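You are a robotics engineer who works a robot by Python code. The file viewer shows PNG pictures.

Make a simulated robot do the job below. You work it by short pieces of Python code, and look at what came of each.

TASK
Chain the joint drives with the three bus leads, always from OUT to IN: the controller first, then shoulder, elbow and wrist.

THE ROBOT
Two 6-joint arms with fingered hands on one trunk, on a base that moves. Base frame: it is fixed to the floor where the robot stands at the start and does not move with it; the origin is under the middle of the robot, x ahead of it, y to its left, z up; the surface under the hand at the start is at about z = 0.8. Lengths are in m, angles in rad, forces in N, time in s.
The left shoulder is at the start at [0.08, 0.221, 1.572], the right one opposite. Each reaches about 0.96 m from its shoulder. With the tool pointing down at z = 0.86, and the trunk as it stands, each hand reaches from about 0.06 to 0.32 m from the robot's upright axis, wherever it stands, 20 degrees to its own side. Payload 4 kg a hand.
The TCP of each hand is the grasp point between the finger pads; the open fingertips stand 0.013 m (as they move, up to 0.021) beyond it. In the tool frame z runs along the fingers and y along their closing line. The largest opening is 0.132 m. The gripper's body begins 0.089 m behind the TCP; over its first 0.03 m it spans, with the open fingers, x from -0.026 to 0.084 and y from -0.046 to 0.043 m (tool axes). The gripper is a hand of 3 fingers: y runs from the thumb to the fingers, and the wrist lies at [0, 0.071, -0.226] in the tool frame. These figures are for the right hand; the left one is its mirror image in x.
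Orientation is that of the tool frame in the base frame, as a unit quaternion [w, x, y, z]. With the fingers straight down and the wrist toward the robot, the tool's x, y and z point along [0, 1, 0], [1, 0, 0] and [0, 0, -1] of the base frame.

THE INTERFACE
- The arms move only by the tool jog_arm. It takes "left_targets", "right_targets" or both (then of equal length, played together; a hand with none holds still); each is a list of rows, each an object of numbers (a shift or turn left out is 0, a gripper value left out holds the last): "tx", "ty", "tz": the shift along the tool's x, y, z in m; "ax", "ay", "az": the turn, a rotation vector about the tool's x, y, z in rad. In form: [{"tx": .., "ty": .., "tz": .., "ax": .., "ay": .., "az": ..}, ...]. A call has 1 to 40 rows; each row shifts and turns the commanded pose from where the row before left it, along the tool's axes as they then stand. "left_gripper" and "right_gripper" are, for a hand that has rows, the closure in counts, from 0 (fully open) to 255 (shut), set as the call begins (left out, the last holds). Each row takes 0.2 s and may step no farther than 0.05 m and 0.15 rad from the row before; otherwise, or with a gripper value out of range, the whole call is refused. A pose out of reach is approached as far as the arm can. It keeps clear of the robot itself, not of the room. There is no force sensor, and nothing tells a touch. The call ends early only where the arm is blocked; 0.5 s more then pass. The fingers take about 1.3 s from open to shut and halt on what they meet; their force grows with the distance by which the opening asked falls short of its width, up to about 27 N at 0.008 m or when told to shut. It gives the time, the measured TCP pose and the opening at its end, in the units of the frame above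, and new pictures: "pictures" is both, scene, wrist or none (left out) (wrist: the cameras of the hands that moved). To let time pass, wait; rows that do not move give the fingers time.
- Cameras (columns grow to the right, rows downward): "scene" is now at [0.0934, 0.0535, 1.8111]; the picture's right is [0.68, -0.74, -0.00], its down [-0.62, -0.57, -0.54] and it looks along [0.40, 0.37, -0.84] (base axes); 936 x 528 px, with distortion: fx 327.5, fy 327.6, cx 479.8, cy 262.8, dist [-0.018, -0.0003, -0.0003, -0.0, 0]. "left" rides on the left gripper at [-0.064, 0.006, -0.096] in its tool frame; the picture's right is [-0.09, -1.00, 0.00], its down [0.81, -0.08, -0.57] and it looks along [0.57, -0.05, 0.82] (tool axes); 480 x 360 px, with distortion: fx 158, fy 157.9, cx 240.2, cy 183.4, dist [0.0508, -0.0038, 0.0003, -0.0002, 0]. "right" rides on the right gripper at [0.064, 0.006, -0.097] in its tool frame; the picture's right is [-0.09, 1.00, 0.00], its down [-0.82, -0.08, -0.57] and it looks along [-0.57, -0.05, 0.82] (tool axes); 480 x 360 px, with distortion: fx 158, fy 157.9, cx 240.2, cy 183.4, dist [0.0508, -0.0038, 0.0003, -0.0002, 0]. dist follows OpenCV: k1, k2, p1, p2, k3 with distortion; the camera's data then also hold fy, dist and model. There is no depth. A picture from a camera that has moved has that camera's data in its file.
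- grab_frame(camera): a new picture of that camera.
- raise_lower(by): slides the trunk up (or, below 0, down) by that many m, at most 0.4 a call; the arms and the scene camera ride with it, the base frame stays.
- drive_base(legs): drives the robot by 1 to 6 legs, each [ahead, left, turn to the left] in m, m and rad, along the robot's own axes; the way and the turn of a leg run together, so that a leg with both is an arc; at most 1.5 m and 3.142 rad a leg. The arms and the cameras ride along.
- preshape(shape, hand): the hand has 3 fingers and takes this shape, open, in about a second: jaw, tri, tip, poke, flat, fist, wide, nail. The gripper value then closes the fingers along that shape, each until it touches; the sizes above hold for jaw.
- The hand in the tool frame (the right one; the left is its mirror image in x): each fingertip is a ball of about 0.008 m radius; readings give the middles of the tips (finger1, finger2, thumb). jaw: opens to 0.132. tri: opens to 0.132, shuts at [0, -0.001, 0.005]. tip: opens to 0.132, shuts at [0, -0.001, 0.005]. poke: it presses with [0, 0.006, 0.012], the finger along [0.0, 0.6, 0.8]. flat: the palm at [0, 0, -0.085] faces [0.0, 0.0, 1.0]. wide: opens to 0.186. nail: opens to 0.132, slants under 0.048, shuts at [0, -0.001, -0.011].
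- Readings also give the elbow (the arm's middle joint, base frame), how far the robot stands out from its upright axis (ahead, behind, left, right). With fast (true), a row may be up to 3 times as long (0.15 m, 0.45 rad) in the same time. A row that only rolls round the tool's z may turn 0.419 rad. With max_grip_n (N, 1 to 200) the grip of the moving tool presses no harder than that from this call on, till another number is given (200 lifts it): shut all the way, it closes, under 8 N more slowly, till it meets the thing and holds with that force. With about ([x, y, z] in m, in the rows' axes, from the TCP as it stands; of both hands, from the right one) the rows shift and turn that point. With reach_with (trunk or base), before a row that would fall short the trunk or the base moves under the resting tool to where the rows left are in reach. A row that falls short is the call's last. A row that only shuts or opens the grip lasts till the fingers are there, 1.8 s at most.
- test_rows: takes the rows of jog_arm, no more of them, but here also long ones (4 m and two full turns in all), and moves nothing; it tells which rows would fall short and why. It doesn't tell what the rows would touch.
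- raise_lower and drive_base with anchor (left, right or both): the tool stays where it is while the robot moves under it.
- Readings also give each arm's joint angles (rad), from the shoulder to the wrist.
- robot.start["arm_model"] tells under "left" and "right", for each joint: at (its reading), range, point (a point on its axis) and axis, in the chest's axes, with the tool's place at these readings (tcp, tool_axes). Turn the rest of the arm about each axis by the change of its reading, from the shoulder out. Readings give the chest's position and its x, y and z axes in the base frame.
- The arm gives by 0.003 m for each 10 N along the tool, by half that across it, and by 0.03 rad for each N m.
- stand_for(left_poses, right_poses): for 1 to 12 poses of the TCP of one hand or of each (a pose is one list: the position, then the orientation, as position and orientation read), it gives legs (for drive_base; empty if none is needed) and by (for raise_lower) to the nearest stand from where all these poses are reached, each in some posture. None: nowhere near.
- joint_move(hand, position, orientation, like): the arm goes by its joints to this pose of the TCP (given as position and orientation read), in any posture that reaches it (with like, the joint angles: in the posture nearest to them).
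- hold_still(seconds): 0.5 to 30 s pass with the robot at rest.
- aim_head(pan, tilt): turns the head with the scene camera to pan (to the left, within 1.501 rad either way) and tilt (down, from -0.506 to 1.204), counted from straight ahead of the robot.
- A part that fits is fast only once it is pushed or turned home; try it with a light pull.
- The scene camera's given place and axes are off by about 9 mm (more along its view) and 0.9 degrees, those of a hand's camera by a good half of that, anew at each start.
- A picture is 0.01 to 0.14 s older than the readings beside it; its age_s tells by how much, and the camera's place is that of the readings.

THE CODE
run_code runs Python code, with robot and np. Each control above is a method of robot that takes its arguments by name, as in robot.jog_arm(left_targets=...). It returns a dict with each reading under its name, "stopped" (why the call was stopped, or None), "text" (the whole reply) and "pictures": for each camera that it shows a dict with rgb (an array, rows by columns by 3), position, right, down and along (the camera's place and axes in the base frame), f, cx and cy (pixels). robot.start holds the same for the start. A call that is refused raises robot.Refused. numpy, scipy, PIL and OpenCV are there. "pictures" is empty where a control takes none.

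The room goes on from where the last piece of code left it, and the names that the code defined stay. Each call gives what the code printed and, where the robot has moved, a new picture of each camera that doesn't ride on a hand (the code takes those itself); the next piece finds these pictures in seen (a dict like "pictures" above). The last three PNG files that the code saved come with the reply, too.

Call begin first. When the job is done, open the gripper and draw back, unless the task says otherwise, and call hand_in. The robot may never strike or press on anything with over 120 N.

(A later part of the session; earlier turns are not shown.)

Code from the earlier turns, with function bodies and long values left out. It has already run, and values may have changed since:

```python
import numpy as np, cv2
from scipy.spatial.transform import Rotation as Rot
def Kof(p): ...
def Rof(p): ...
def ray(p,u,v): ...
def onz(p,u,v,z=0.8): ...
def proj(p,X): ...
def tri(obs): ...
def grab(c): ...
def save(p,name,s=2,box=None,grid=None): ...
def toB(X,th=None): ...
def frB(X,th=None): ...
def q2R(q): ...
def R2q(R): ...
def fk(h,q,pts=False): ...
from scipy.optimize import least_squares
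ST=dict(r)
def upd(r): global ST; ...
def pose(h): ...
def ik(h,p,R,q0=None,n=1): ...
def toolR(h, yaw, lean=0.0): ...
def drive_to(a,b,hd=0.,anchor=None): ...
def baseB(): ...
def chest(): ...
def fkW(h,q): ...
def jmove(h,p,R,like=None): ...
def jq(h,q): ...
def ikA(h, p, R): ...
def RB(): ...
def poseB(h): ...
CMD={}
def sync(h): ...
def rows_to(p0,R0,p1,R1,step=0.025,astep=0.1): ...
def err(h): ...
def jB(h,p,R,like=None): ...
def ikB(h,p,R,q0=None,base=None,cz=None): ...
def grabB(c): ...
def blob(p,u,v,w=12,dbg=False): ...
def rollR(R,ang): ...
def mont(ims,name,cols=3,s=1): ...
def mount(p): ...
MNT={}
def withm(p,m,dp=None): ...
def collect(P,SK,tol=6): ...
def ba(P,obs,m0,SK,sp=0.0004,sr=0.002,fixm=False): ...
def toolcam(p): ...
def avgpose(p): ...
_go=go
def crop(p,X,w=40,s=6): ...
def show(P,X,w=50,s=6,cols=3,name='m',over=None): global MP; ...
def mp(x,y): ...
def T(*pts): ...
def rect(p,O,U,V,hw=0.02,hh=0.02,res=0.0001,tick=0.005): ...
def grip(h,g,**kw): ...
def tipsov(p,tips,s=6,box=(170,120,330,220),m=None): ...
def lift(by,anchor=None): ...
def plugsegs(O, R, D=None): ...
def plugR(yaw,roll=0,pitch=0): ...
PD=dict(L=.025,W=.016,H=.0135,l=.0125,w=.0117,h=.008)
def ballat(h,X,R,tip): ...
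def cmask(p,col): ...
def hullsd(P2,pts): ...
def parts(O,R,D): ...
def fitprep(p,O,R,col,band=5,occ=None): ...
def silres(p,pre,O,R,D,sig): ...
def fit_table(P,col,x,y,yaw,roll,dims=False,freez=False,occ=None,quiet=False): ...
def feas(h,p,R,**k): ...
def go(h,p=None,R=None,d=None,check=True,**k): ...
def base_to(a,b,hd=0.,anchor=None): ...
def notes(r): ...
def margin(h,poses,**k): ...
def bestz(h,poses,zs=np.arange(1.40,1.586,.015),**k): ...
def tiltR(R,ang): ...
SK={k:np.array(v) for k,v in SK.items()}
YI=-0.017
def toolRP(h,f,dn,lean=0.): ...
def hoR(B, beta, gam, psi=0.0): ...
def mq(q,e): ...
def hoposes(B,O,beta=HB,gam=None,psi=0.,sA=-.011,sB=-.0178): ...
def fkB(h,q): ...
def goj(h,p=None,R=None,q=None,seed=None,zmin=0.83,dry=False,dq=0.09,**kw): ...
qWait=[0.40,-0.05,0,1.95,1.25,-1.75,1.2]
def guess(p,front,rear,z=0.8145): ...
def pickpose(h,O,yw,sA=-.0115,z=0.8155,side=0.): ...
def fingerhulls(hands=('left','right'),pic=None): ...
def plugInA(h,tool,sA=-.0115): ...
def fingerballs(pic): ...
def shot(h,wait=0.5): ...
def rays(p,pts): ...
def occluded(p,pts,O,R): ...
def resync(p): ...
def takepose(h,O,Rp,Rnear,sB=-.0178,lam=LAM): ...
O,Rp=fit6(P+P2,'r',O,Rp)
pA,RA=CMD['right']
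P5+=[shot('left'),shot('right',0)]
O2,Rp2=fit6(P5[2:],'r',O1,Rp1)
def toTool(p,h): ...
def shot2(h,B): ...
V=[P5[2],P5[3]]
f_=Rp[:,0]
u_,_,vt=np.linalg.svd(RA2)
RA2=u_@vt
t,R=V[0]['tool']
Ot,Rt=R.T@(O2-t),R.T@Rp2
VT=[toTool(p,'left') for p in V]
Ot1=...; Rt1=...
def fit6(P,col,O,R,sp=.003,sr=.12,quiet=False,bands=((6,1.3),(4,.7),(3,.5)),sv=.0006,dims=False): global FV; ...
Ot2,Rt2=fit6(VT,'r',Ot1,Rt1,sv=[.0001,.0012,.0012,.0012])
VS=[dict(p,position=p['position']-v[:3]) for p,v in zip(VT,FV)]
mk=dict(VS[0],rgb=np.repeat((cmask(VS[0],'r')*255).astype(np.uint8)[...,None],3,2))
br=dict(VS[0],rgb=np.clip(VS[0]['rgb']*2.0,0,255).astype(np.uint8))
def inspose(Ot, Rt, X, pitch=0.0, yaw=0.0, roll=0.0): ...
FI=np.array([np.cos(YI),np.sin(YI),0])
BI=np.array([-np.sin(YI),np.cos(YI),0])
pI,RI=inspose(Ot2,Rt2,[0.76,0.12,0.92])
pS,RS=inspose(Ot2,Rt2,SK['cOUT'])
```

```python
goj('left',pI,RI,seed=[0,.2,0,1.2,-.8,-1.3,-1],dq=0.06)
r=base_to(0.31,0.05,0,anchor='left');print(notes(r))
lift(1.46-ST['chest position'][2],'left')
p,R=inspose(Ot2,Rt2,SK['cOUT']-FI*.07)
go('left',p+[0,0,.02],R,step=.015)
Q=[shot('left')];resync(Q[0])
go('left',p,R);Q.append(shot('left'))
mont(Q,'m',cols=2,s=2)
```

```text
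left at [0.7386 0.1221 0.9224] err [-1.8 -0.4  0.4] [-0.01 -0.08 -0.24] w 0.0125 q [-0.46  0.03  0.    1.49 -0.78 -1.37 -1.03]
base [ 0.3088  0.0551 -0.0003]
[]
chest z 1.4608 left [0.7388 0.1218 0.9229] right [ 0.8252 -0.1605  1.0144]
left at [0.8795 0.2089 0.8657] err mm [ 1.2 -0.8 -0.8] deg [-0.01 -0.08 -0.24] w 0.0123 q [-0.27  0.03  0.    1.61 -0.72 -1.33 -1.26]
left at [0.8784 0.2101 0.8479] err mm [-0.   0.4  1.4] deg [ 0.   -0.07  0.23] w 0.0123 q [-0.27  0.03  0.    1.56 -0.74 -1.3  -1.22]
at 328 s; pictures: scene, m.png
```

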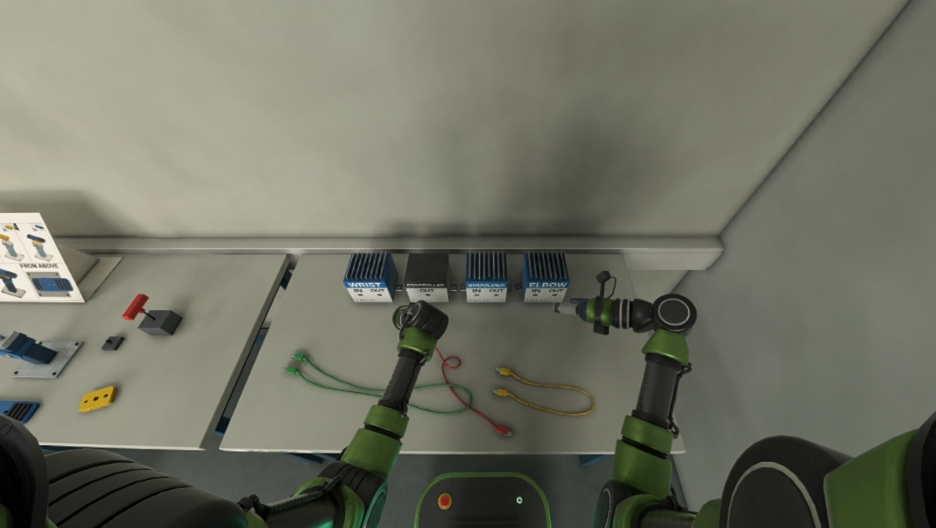

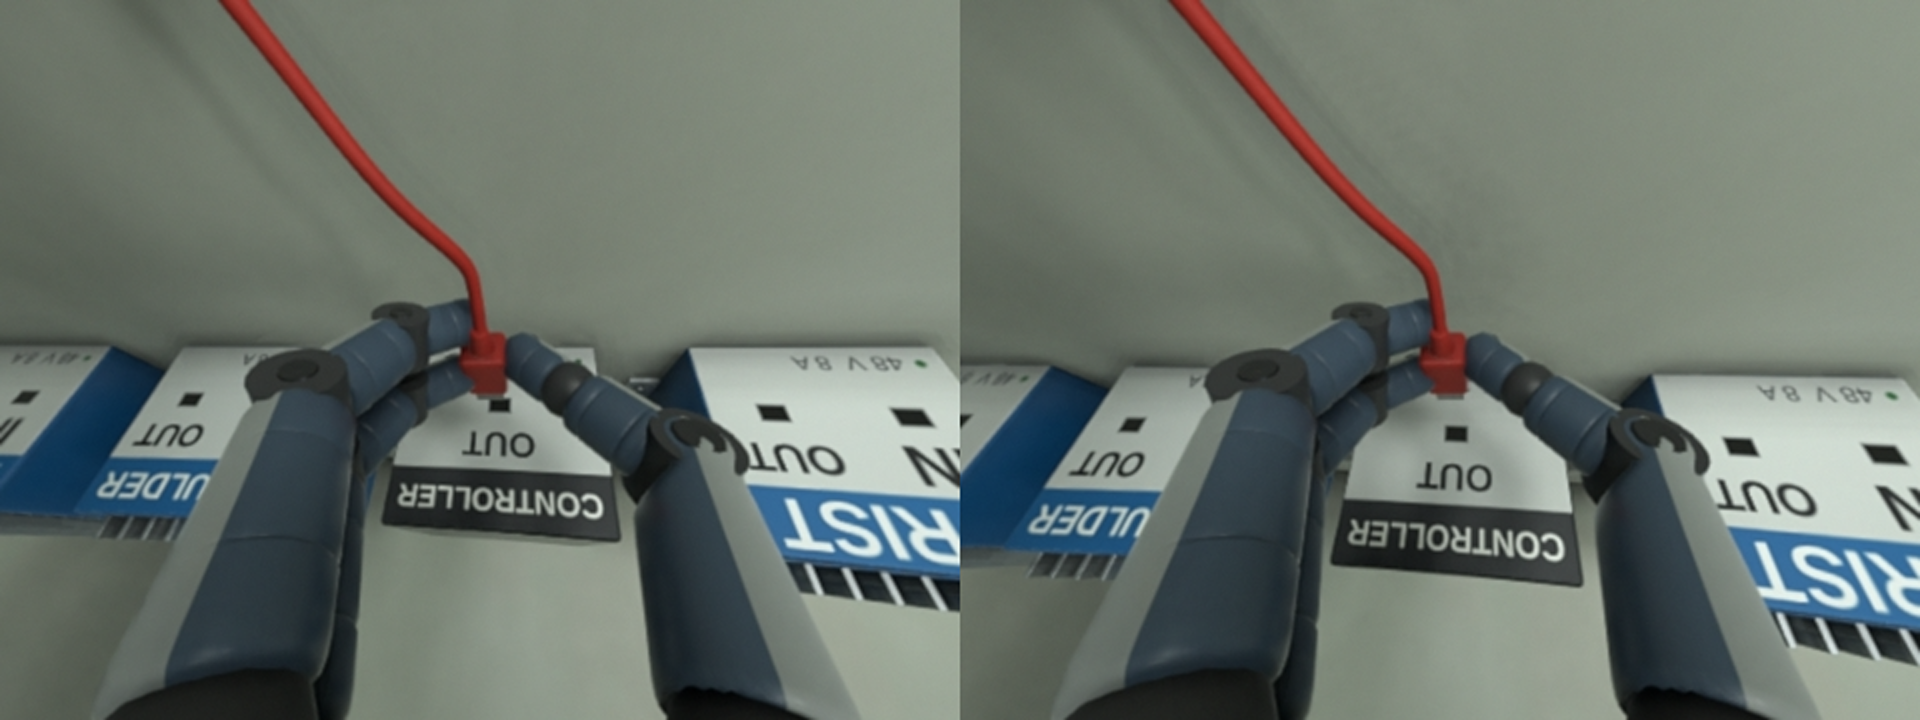

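```python
def sockoff(p,key,Ot,Rt,verbose=True):
    u,v=proj(p,SK[key])[0];b=blob(p,u,v,w=13)
    t,R=p['tool'];O=t+R@Ot;Rw=R@Rt;tip=O+Rw[:,0]*.0125
    if b is None: X=SK[key];ar=0
    else:
        o,d=ray(p,b[0],b[1]);X=o+d*((SK[key]-o)@FI)/(d@FI)
        c=proj(p,X+np.array([[0,.006,.004],[0,-.006,.004],[0,-.006,-.004],[0,.006,-.004]]));ar=b[2]/cv2.contourArea(c.astype(np.float32))
    e=X-tip;e=np.array([e@FI,e@BI,e[2]])
    if verbose: print(key,'seen at',X,'area %.2f'%ar,'tip->socket (f,b,z) mm',(e*1000).round(1))
    return e,ar
def checkhold(p,col,Ot,Rt):
    return fit6([toTool(p,p['name'])],col,Ot,Rt,sv=.0001,sp=.0007,sr=.02)
checkhold(Q[-1],'r',Ot2,Rt2)
e,ar=sockoff(Q[-1],'cOUT',Ot2,Rt2)
for gap in(.03,.02,.014):
    go('left',d=FI*(e[0]-gap)+BI*e[1]+[0,0,e[2]],step=.01,quiet=True);Q.append(shot('left'));e,ar=sockoff(Q[-1],'cOUT',Ot2,Rt2)
def insview(Q,key,Ot,Rt,name='m',w=30,s=9,gain=1.0):
    ims=[]
    for p in Q:
        t,R=p['tool'];O=t+R@Ot;Rw=R@Rt;im,(u0,v0,s_)=crop(dict(p,rgb=np.clip(p['rgb']*gain,0,255).astype(np.uint8)),O,w,s)
        dist=(SK[key]-O)@FI;X=O+Rw[:,0]*dist
        segs=[plugsegs(O,Rw)[1],plugsegs(O,Rw)[7]]+[[X+Rw@np.array([0,i*.0065,j*.0046]) for i,j in[(1,1),(1,-1),(-1,-1),(-1,1),(1,1)]]]
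        for k,seg in enumerate(segs):
            q=(proj(p,np.array(seg))-[u0,v0]+.5)*s_-.5;cv2.polylines(im,[np.round(q*16).astype(np.int32)],False,(0,255,255) if k<2 else (255,255,0),1,cv2.LINE_AA,4)
        ims.append(im)
    mont(ims,name,cols=min(3,len(ims)))
insview(Q[-3:],'cOUT',Ot2,Rt2)
```

```text
fit6 d(f,w,t) mm [-0.2  0.4 -0. ] rot deg [ 1.7 -0.5  0.1] sd [0.6 0.1 0.4] [0.8 0.8 0.6] views [[-0.0, 0.0, -0.0, 0.2]] rms 0.142 
cOUT seen at [0.968  0.2061 0.8448] area 1.24 tip->socket (f,b,z) mm [57.8 -0.5 -0.7]
cOUT seen at [0.968  0.2052 0.8438] area 1.32 tip->socket (f,b,z) mm [30.6  0.   0.4]
cOUT seen at [0.968  0.2059 0.8445] area 1.32 tip->socket (f,b,z) mm [19.8  0.5  0.4]
cOUT seen at [0.968  0.2052 0.8446] area 1.14 tip->socket (f,b,z) mm [14.7 -0.2  0.4]
at 332 s; pictures: scene, m.png
```

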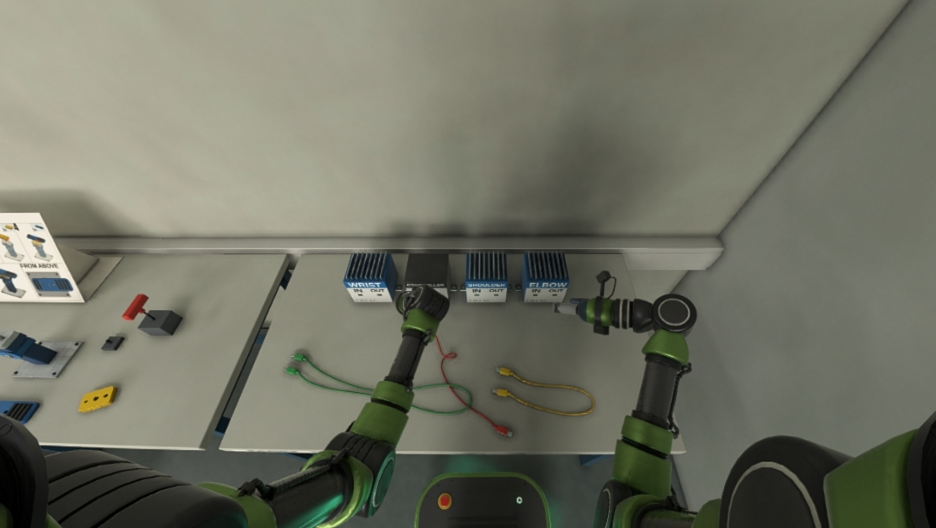

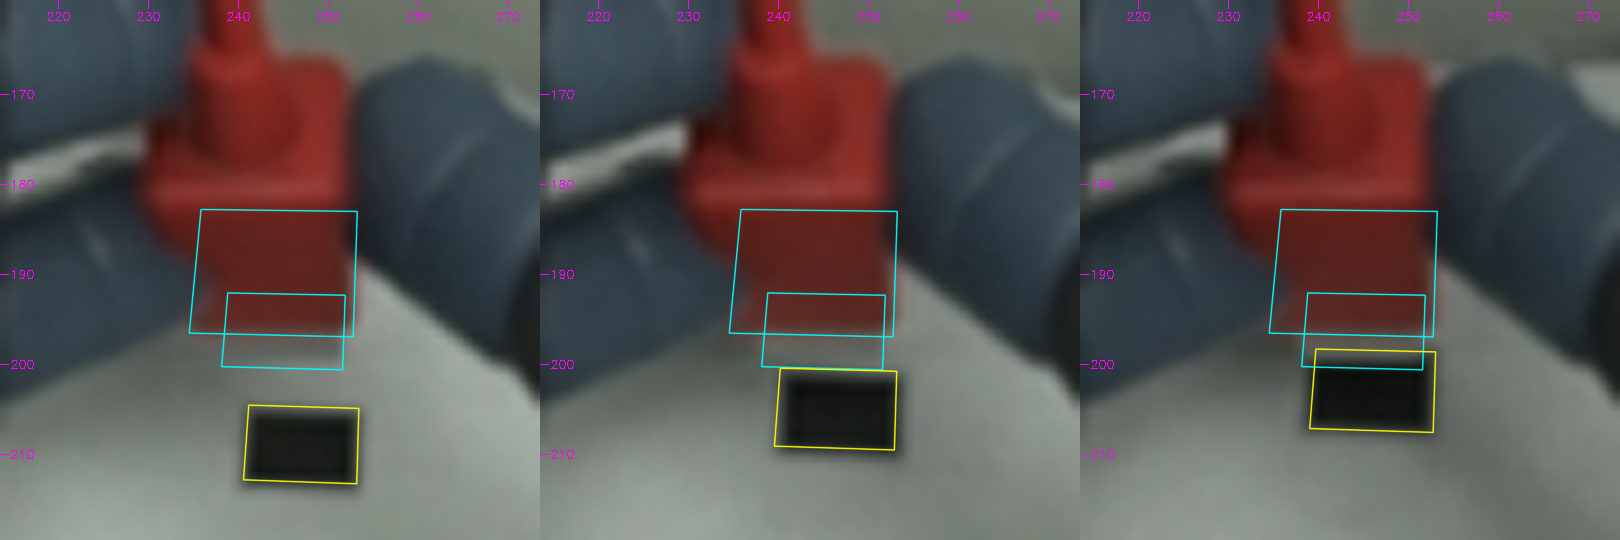

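```python
def push(h,key,Ot,Rt,steps,lag=4.5):
    out=[];p=shot(h,0);e0=(p['tool'][0]-CMD[h][0])
    for dx in steps:
        go(h,d=FI*dx,step=.002,quiet=True);p=shot(h);out.append(p)
        t,R=p['tool'];O=t+R@Ot;l=(t-CMD[h][0]-e0)*1000
        print('cmd depth %.1f meas depth %.1f'%((12.5-((SK[key]-(CMD[h][0]+e0+CMD[h][1]@Ot))@FI)*1000),12.5-((SK[key]-O)@FI)*1000),'lag',l.round(1),'deg',err(h)[1].round(1),'tips y',np.array(ST[h+'_fingertips'])[:,1]*1000)
        if -l[0]>lag: break
    return out
go('left',d=FI*.011,step=.003)
Q2=push('left','cOUT',Ot2,Rt2,[.004,.003,.003,.003,.002,.002])
insview(Q2,'cOUT',Ot2,Rt2,gain=1.3)
```

```text
left at [0.9321 0.209  0.8467] err mm [-1.5  0.3  0. ] deg [ 0.   -0.07  0.23] w 0.0123 q [-0.24  0.18  0.    1.38 -0.74 -1.25 -1.22]
cmd depth 0.9 meas depth -0.3 lag [-1.2  0.2  1.2] deg [ 0.  -0.1  0.2] tips y [ 11.5  12.2 -12.2]
cmd depth 3.9 meas depth 1.8 lag [-2.   0.8  0.8] deg [0.1 0.1 0.1] tips y [ 11.5  12.2 -10.6]
cmd depth 6.9 meas depth 4.7 lag [-2.2  0.8  0.6] deg [0.1 0.1 0.1] tips y [ 11.5  12.2 -10.6]
cmd depth 9.9 meas depth 6.8 lag [-3.   1.5 -0.5] deg [0.1 0.3 0.2] tips y [ 11.5  12.1 -11.3]
cmd depth 11.9 meas depth 7.5 lag [-4.4  0.9  0.7] deg [0.1 0.4 0.2] tips y [ 11.5  12.1 -11.3]
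cmd depth 13.9 meas depth 7.2 lag [-6.6  0.2  0.2] deg [0.1 0.4 0.2] tips y [ 11.5  12.1 -11.3]
at 341 s; pictures: scene, m.png
```

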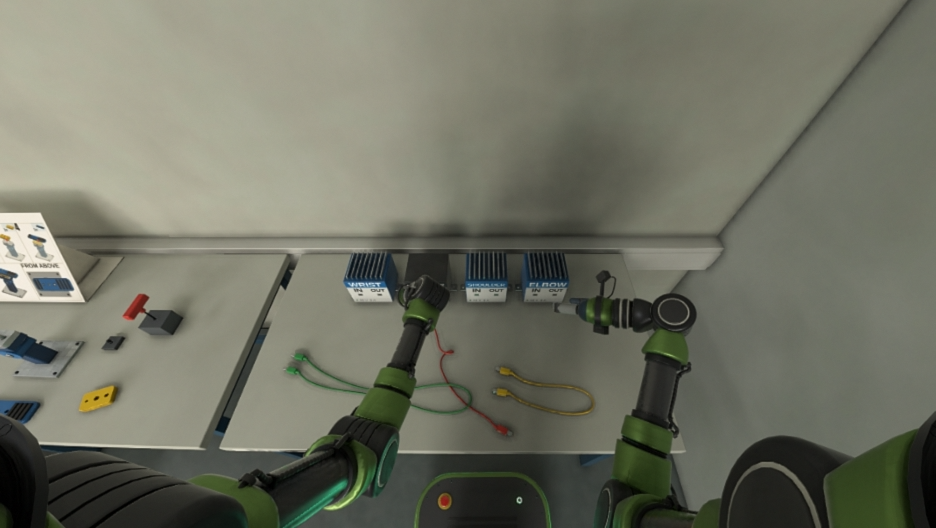

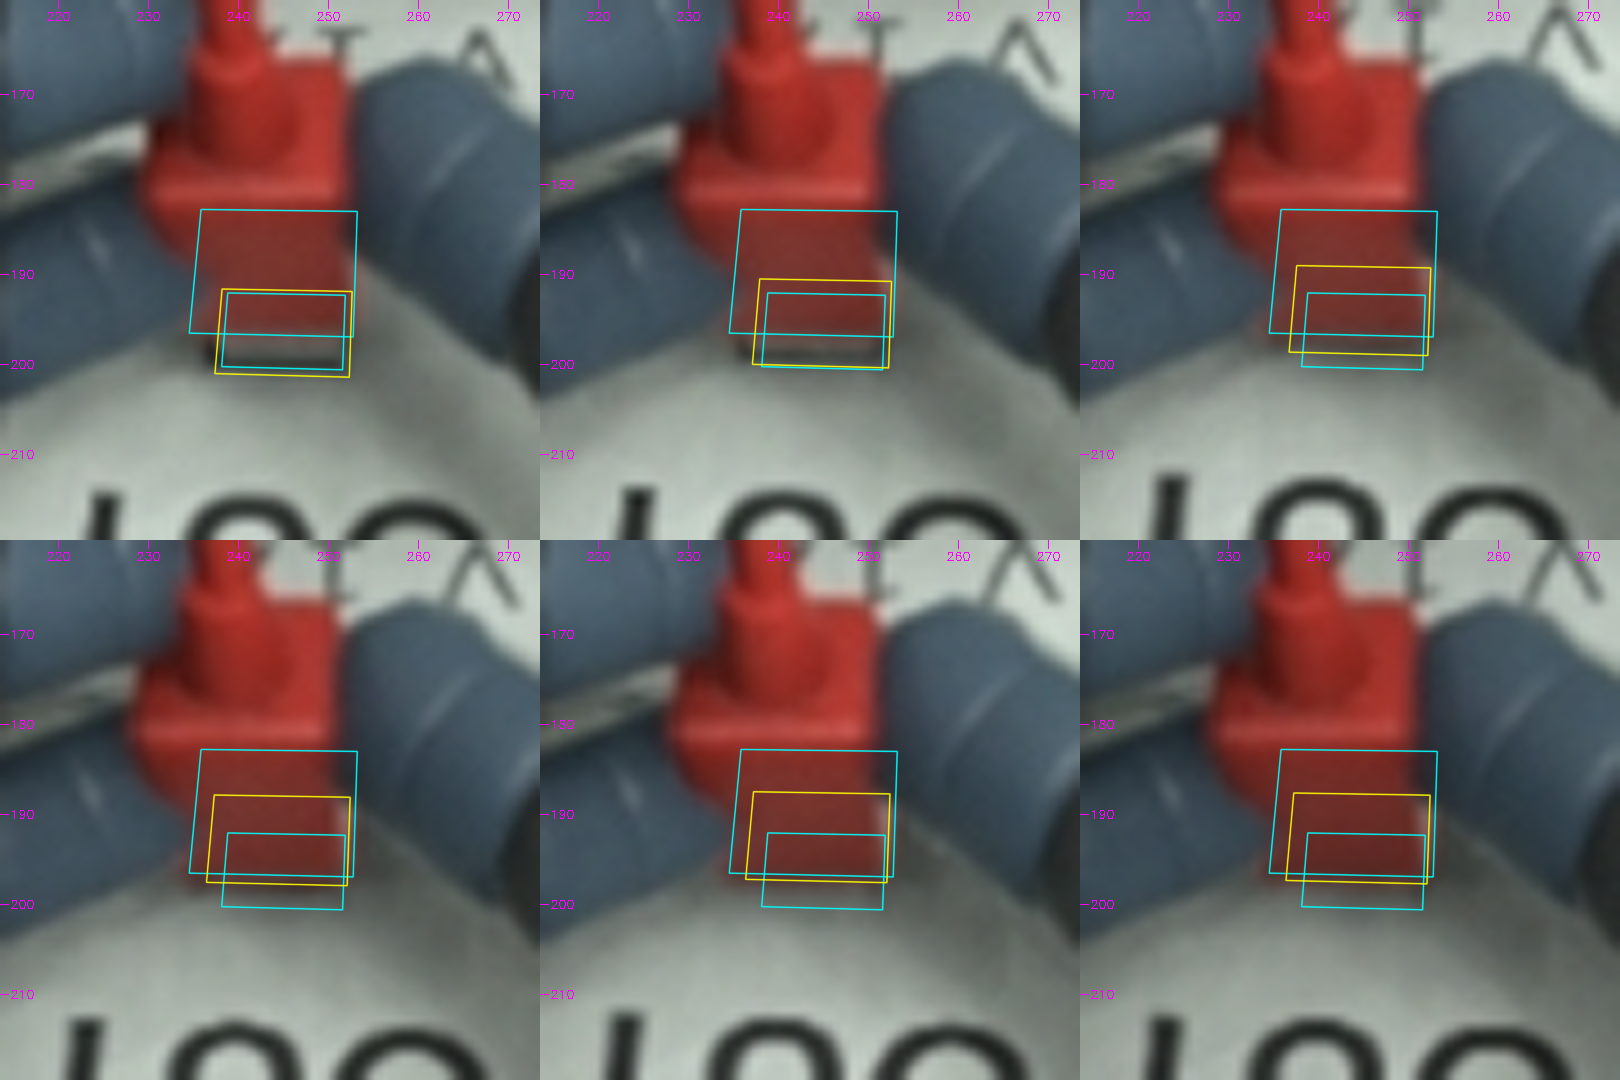

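```python
go('left',d=-FI*.004,step=.002)
def sidepose(h,X,dist=.17,az=np.radians(18),el=np.radians(28),off=np.radians(2)):
    # camera of hand h looks at X from its own side of the robot; camera on the box side of the hand
    sg=1 if h=='right' else -1
    d=np.array([np.sin(az)*np.cos(el),sg*np.cos(az)*np.cos(el),-np.sin(el)]);cam=X-d*dist
    c=FI-d*(FI@d);c/=np.linalg.norm(c)
    z=d*np.cos(off)+c*np.sin(off);c=c*np.cos(off)-d*np.sin(off);x=c*sg
    R=np.array([x,np.cross(z,x),z]).T;return cam-R@MNT[h][0],R
for az,el in((18,28),(22,40),(25,20)):
    p,R=sidepose('right',SK['cOUT'],az=np.radians(az),el=np.radians(el))
    print(az,el,'tcp',p,'cam',p+R@MNT['right'][0],'wrist',p+R@[0,.071,-.226],'y',R[:,1])
    for sd_ in([0,0,0,1.5,1.2,-1.4,0.8],[0,0,0,1.5,1.5,-1,-1.5],[0,0,0,1.5,-1.2,-1.4,-2.5]): print('   ',feas('right',p,R,q0=sd_))
t,R=poseB('left');print('left tcp',t,'cam',t+R@MNT['left'][0],'wrist',t+R@[0,.071,-.226],'knuckle',t+R@[0,.05,-.04],toB(ST['left_elbow']))
```

```text
left at [0.943  0.2094 0.8478] err mm [-3.6  0.9  1.1] deg [0.1  0.27 0.22] w 0.0128 q [-0.23  0.21  0.    1.33 -0.74 -1.24 -1.22]
18 28 tcp [0.886  0.165  0.8781] cam [0.9216 0.0632 0.9243] wrist [ 0.8162 -0.0573  0.9211] y [-0.0083 -0.4859 -0.874 ]
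    (np.True_, array([-0.2692,  0.3531,  0.    ,  0.7024,  2.0241, -1.2459,  0.7821]))
    (np.True_, array([-0.2692,  0.3531,  0.    ,  0.7024,  2.0241, -1.2459,  0.7821]))
    (np.True_, array([-0.2688,  0.3541,  0.    ,  0.7004, -1.1175,  1.2465, -2.3603]))
22 40 tcp [0.8853 0.1746 0.8858] cam [0.9192 0.0853 0.9538] wrist [ 0.8121 -0.0315  0.9767] y [-0.0114 -0.6684 -0.7437]
    (np.True_, array([-0.3272,  0.2504,  0.    ,  1.0406,  1.7376, -1.0122,  1.0407]))
    (np.True_, array([-0.3272,  0.2504,  0.    ,  1.0406,  1.7376, -1.0122,  1.0407]))
    (np.True_, array([-0.3266,  0.2509,  0.    ,  1.0396, -1.4041,  1.0125, -2.1011]))
25 20 tcp [0.8799 0.1714 0.8683] cam [0.9005 0.0612 0.9026] wrist [ 0.7825 -0.0443  0.8785] y [-0.0063 -0.3701 -0.929 ]
    (np.True_, array([-0.3206,  0.403 ,  0.    ,  0.4535,  2.2915, -1.342 ,  0.4852]))
    (np.True_, array([-0.3206,  0.403 ,  0.    ,  0.4535,  2.2915, -1.342 ,  0.4852]))
    (np.True_, array([-0.3202,  0.4051,  0.    ,  0.449 , -0.8501,  1.3436, -2.658 ]))
left tcp [0.943  0.2094 0.8478] cam [0.8496 0.2201 0.9057] wrist [0.8356 0.1644 1.0541] knuckle [0.9168 0.1647 0.8855] [0.5008 0.2418 1.1025]
at 342 s; pictures: scene
```

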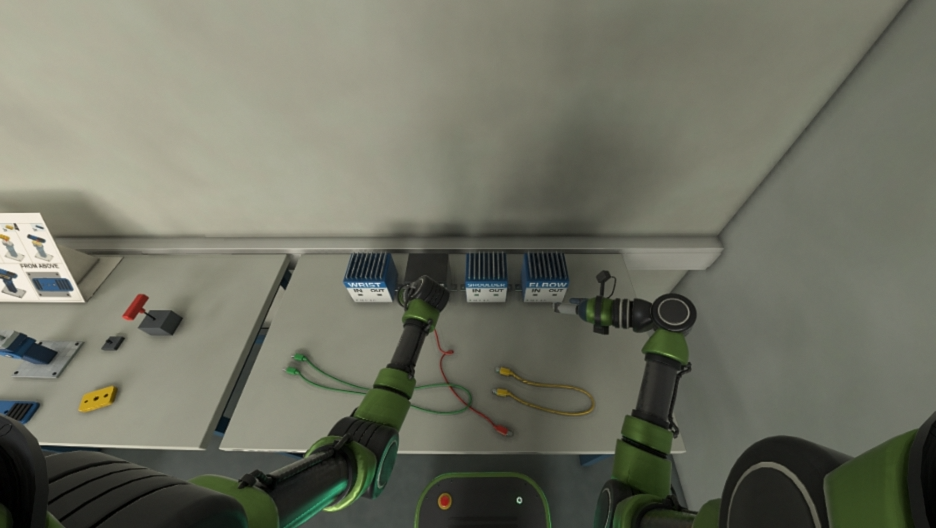

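```python
grip('right',230)
p,R=sidepose('right',SK['cOUT'],dist=.23,az=np.radians(15),el=np.radians(26));print(p,p+R@MNT['right'][0])
goj('right',p-R[:,2]*.06+[-.03,0,.02],R,seed=[0,0,0,1.5,1.2,-1.4,0.8],dry=True)
goj('right',p-R[:,2]*.06+[-.03,0,.02],R,seed=[0,0,0,1.5,1.2,-1.4,0.8])
go('right',p,R,step=.012)
b,s=shot2('right','left');save(s,'r')
def sideview(P,key,name='m',w=22,s=12,cols=3):
    X=SK[key];Rw=np.array([FI,-BI,[0,0,-1]]).T
    show([dict(p,rgb=np.clip(p['rgb']*1.3,0,255).astype(np.uint8)) for p in P],X-FI*.012,w=w,s=s,cols=cols,name=name,over=[[X+Rw@np.array([0,i*.0072,j*.0063]) for i,j in[(1,1),(1,-1),(-1,-1),(-1,1),(1,1)]]])
sideview([s],'cOUT',s=18)
```

```text
right grip 230 w 0.0135 [[0.0121, 0.0138, 0.0053], [-0.0121, 0.0131, 0.0047], [-0.0002, -0.0147, 0.0034]]
[0.8743 0.1085 0.9041] [0.9145 0.0063 0.9453]
path [[0.825, -0.161, 1.014], [0.832, -0.129, 1.007], [0.836, -0.099, 0.999], [0.838, -0.07, 0.992], [0.839, -0.042, 0.985], [0.838, -0.015, 0.977], [0.836, 0.01, 0.969], [0.833, 0.034, 0.96], [0.828, 0.057, 0.95]] q [-0.02  0.04  0.    1.34  1.86 -1.4   1.21]
right at [0.8276 0.0569 0.9499] err [-0.8  0.  -0.3] [-0.2   0.04  0.34] w 0.0137 q [-0.01  0.03  0.    1.36  1.85 -1.41  1.21]
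right at [0.8713 0.1101 0.9059] err mm [-3.   1.6  1.8] deg [-0.08 -0.07  0.45] w 0.0137 q [-0.13  0.23  0.    0.96  1.93 -1.36  0.99]
at 348 s; pictures: scene, r.png, m.png
```

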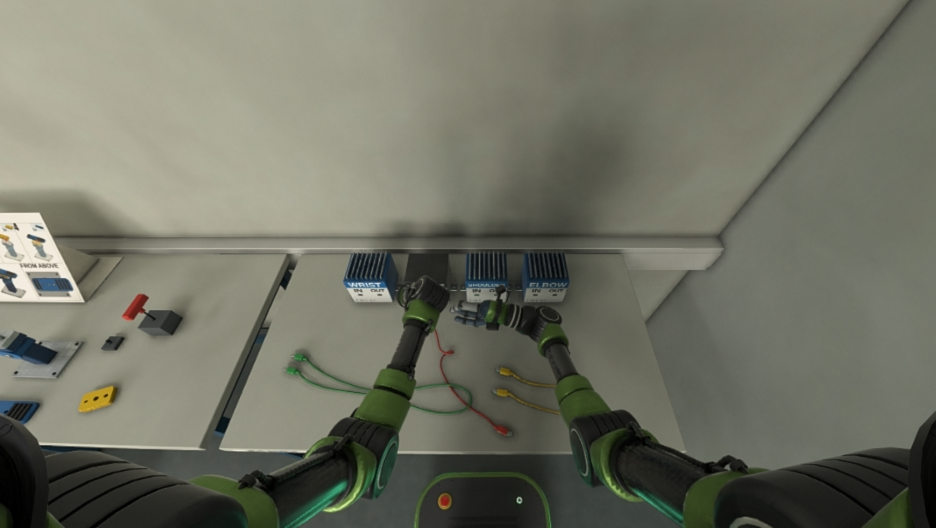

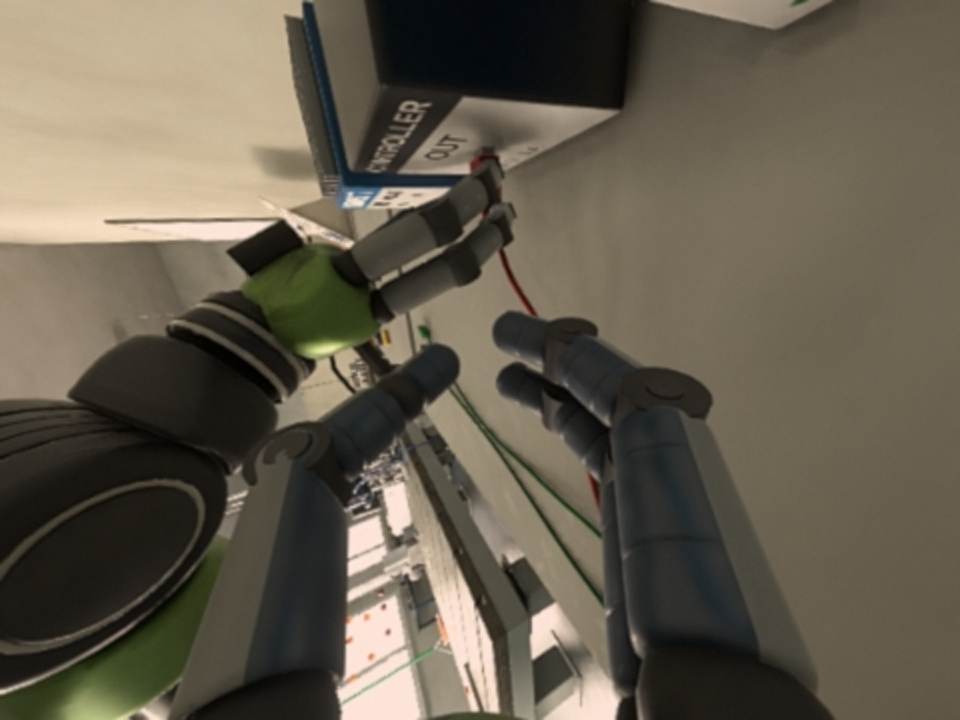

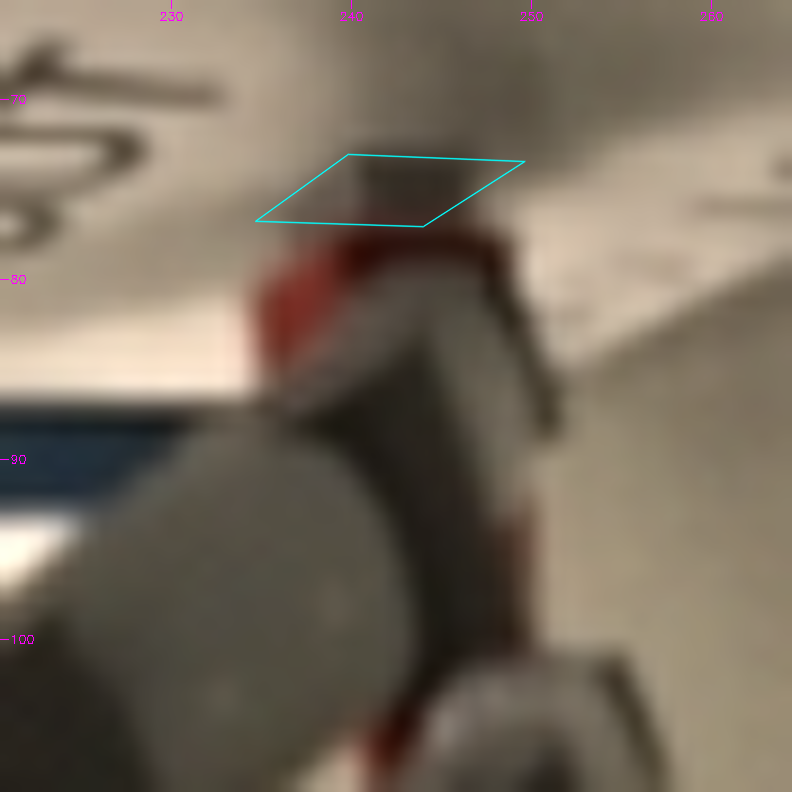

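```python
def gap(s,key,col):
    # distance (mm) of the body's front edge from the box face, along the plug's near upper edge
    ds=np.arange(-.004,.016,.0001);sg=-1 if s['name']=='right' else 1;mk=cmask(s,col).astype(np.float32);pr=[]
    for w,z in((.0072,0.0),(.0072,.003),(.003,.0063),(0,.0063)):
        q=proj(s,SK[key]-ds[:,None]*FI+BI*sg*w+[0,0,z]).astype(np.float32)
        v=cv2.remap(mk,q[None,:,0],q[None,:,1],cv2.INTER_LINEAR)[0];i=np.argmax(v>.5*v.max());pr.append(ds[i]*1000)
    return np.round(np.mean(pr),1)
def probe(h,key,col,offs):
    o='right' if h=='left' else 'left';out=[]
    for dx in offs:
        go(h,d=FI*dx/1000,step=.0015,quiet=True);b,s=shot2(o,h);out.append(s)
        print('step',dx,'lag',((b['tool'][0]-CMD[h][0])*1000).round(1),'tcp a %.4f'%b['tool'][0][0],'gap',gap(s,key,col),'w',ST[h+'_grip_width'])
    return out
print(gap(s,'cOUT','r'))
G=probe('left','cOUT','r',[-2,-1.5,-1.5,-1.5])
sideview([s]+G,'cOUT')
```

```text
3.6
step -2 lag [-1.8  0.9  0.7] tcp a 0.9428 gap 3.5 w 0.0128
step -1.5 lag [0.2 1.2 0.9] tcp a 0.9433 gap 2.6 w 0.0128
step -1.5 lag [1.6 1.  1.1] tcp a 0.9432 gap 2.5 w 0.0127
step -1.5 lag [-0.5  0.9  1.6] tcp a 0.9396 gap 5.4 w 0.0128
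at 353 s; pictures: scene, m.png
```

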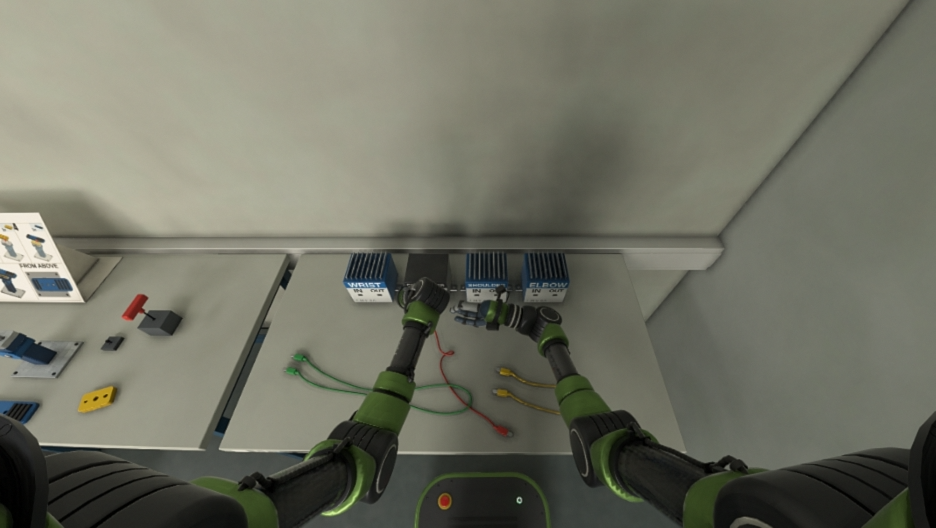

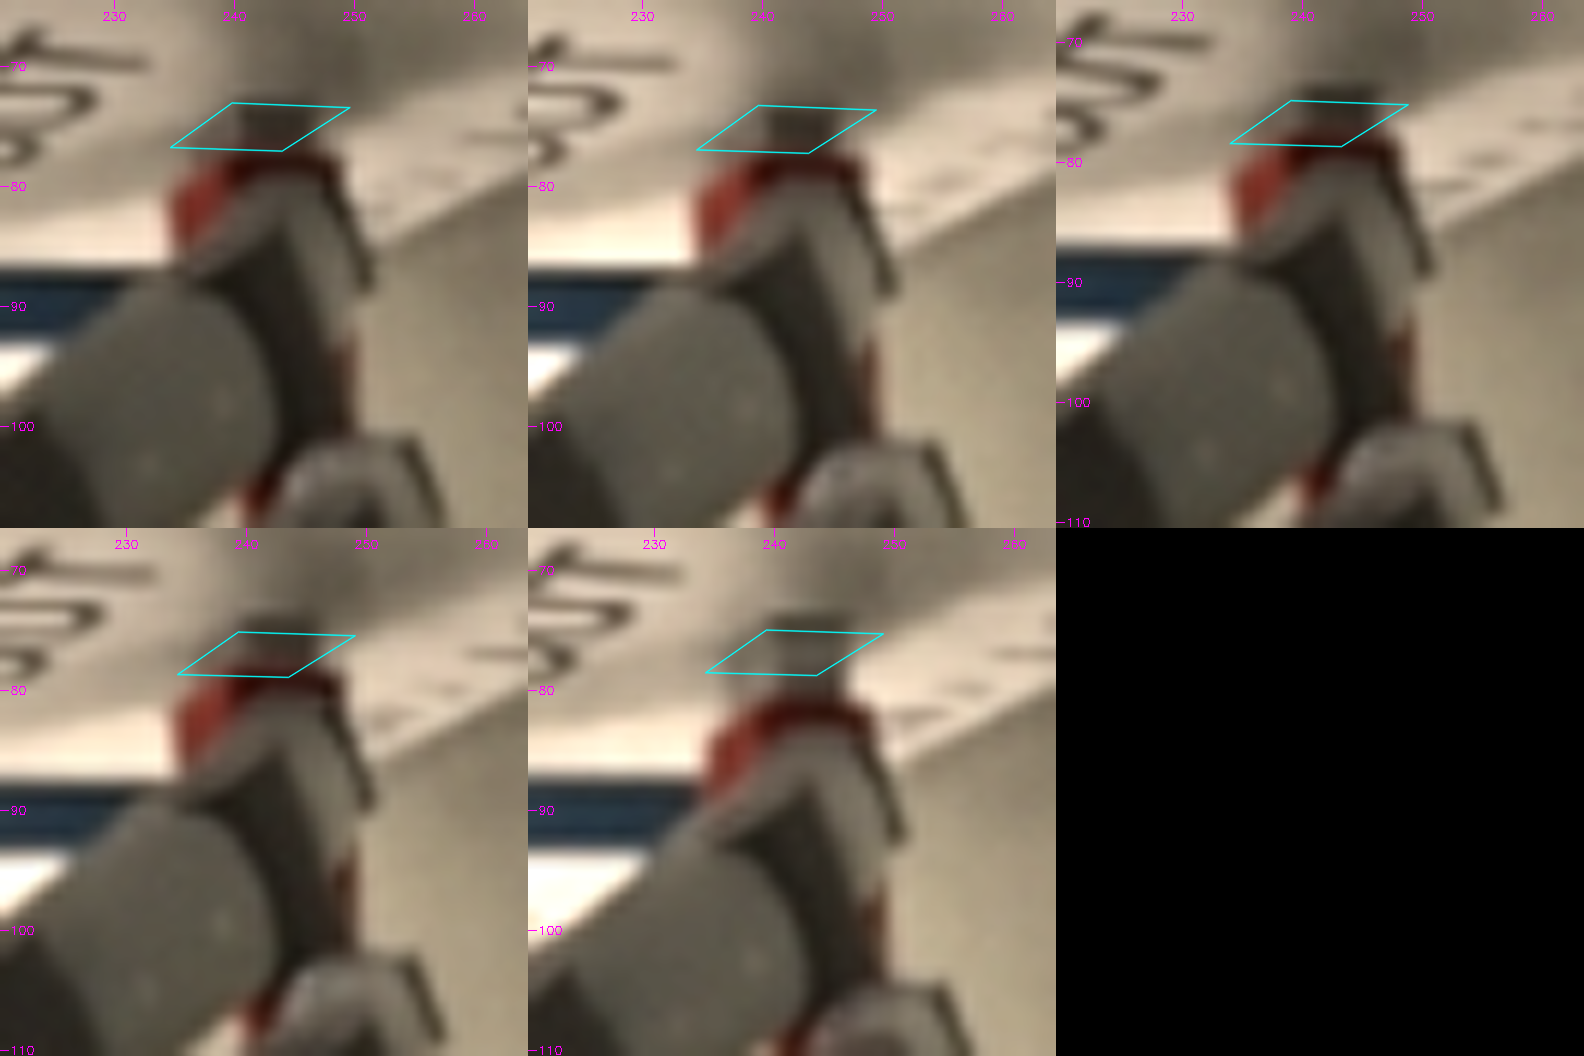

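```python
S_fix=s
def probe(h,key,col,offs,fix):
    o='right' if h=='left' else 'left';out=[]
    for dx in offs:
        go(h,d=FI*dx/1000,step=.0015,quiet=True);b=shot(h);s=dict(fix,rgb=grab(o)['rgb']);out.append(s)
        print('step',dx,'cmd a %.4f'%CMD[h][0][0],'lag',((b['tool'][0]-CMD[h][0])*1000).round(1),'tcp a %.4f'%b['tool'][0][0],'gap',gap(s,key,col),'w',ST[h+'_grip_width'])
    return out
G=probe('left','cOUT','r',[1,1,1,1,1,1,1,2,2,1.5],S_fix)
go('left',d=-FI*.008,step=.002)
sideview(G[1:],'cOUT',s=10)
```

```text
step 1 cmd a 0.9411 lag [-1.   0.9  0.4] tcp a 0.9401 gap 7.1 w 0.0128
step 1 cmd a 0.9421 lag [-1.9  1.2  0.4] tcp a 0.9402 gap 7.1 w 0.0128
step 1 cmd a 0.9431 lag [-3.3  1.  -0.1] tcp a 0.9398 gap 6.7 w 0.0128
step 1 cmd a 0.9441 lag [-4.2  0.9  0.2] tcp a 0.9398 gap 6.7 w 0.0128
step 1 cmd a 0.9451 lag [-3.3  1.1  1.5] tcp a 0.9418 gap 6.1 w 0.0128
step 1 cmd a 0.9461 lag [-4.1  1.5  0.6] tcp a 0.9420 gap 5.4 w 0.0128
step 1 cmd a 0.9471 lag [-4.9  1.6  0.7] tcp a 0.9422 gap 5.2 w 0.0128
step 2 cmd a 0.9491 lag [-5.9  1.8 -0.5] tcp a 0.9432 gap 4.1 w 0.0133
!! short/blocked; resync ["left joints allow a turn about the tool's z of: [1.222, -4.538]", 'trunk travel left (down, up): [-0.713, 0.127]']
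step 2 cmd a 0.9429 lag [ 0.9 -0.5  0.1] tcp a 0.9438 gap 3.3 w 0.0134
step 1.5 cmd a 0.9444 lag [2.2 0.3 1.3] tcp a 0.9466 gap 0.8 w 0.0134
left at [0.9461 0.2113 0.8481] err mm [9.7 0.6 1.9] deg [-0.29 -0.52  0.09] w 0.0134 q [-0.23  0.21  0.    1.34 -0.74 -1.24 -1.22]
!! short/blocked; resync ["left joints allow a turn about the tool's z of: [1.222, -4.538]", 'trunk travel left (down, up): [-0.713, 0.127]']
at 364 s; pictures: scene, m.png
```

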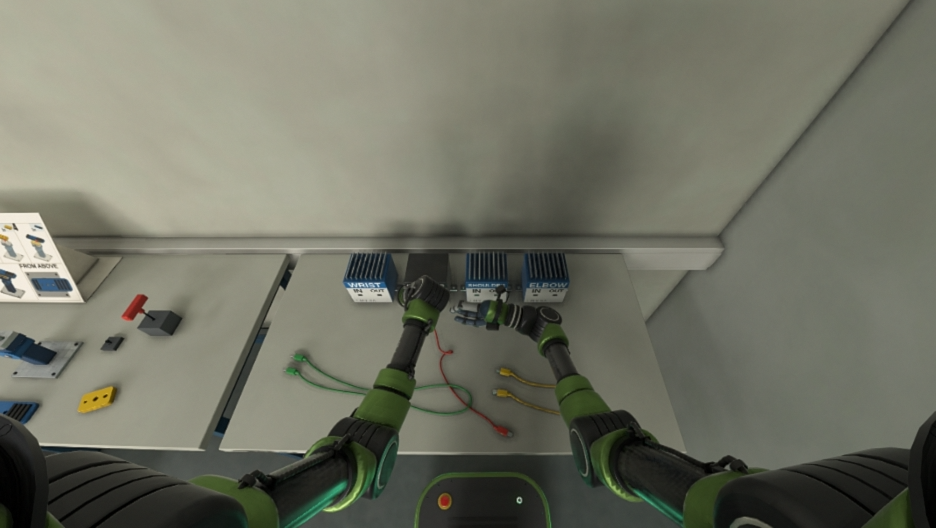

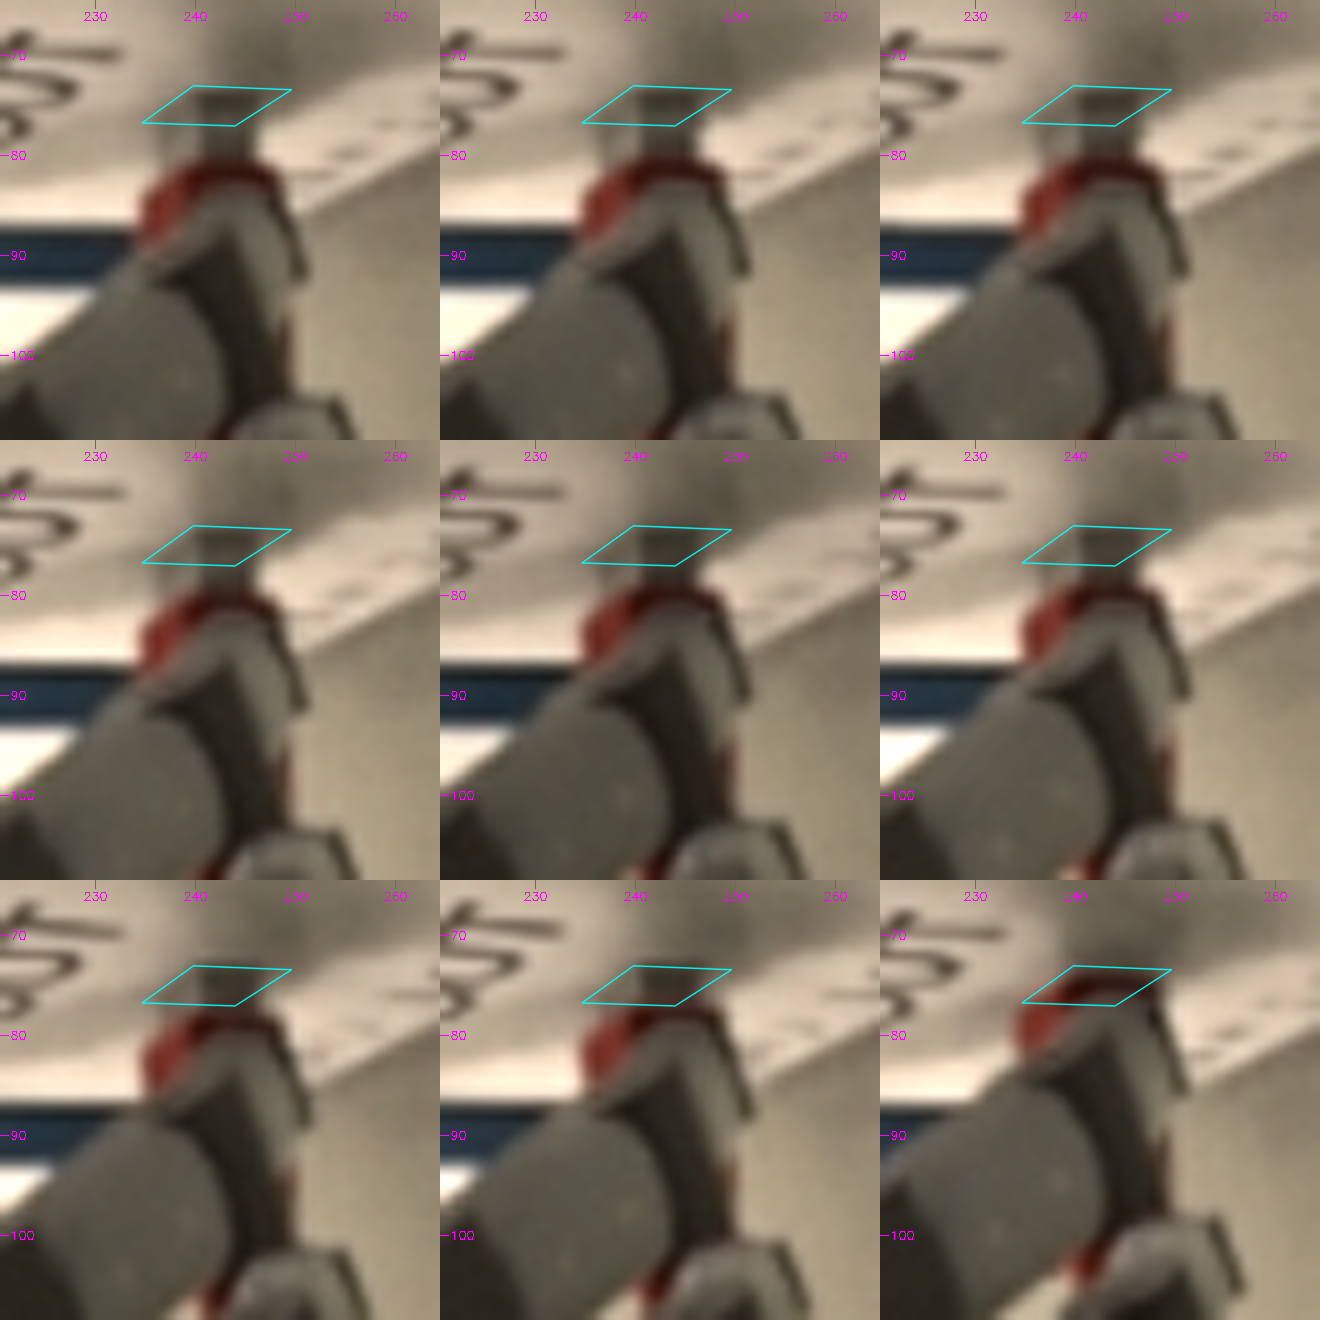

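```python
def nudge(h,d,step=.0015):
    return _go(h,d=d,step=step,quiet=True)
def probe(h,key,col,offs,fix):
    o='right' if h=='left' else 'left';out=[]
    for dx in offs:
        nudge(h,FI*dx/1000);b=shot(h);s=dict(fix,rgb=grab(o)['rgb']);out.append(s)
        print('step',dx,'cmd a %.4f'%CMD[h][0][0],'lag',((b['tool'][0]-CMD[h][0])*1000).round(1),'tcp a %.4f'%b['tool'][0][0],'gap',gap(s,key,col),'w',ST[h+'_grip_width'])
    return out
CMD['left']=(np.array([0.9446,0.2087,0.8467]),RS)
G=probe('left','cOUT','r',[0,5,3,2,-7.5,-2,-1.5,3],S_fix)
sideview(G,'cOUT',s=10,cols=4)
```

```text
step 0 cmd a 0.9446 lag [1.2 1.1 1. ] tcp a 0.9458 gap 1.3 w 0.0134
step 5 cmd a 0.9496 lag [-2.8  1.4  0.5] tcp a 0.9468 gap 0.7 w 0.0134
step 3 cmd a 0.9526 lag [-5.8  0.3 -0.2] tcp a 0.9468 gap 0.2 w 0.0134
step 2 cmd a 0.9546 lag [-6.2  1.3 -0.4] tcp a 0.9484 gap -0.4 w 0.0133
step -7.5 cmd a 0.9471 lag [-0.5  1.9 -0.2] tcp a 0.9466 gap 0.8 w 0.0132
step -2 cmd a 0.9451 lag [1.1 1.7 0.1] tcp a 0.9462 gap 0.7 w 0.0132
step -1.5 cmd a 0.9436 lag [2.7 0.7 0.5] tcp a 0.9463 gap 1.3 w 0.0134
step 3 cmd a 0.9466 lag [-0.   1.4  1. ] tcp a 0.9466 gap 1.1 w 0.0134
at 374 s; pictures: scene, m.png
```

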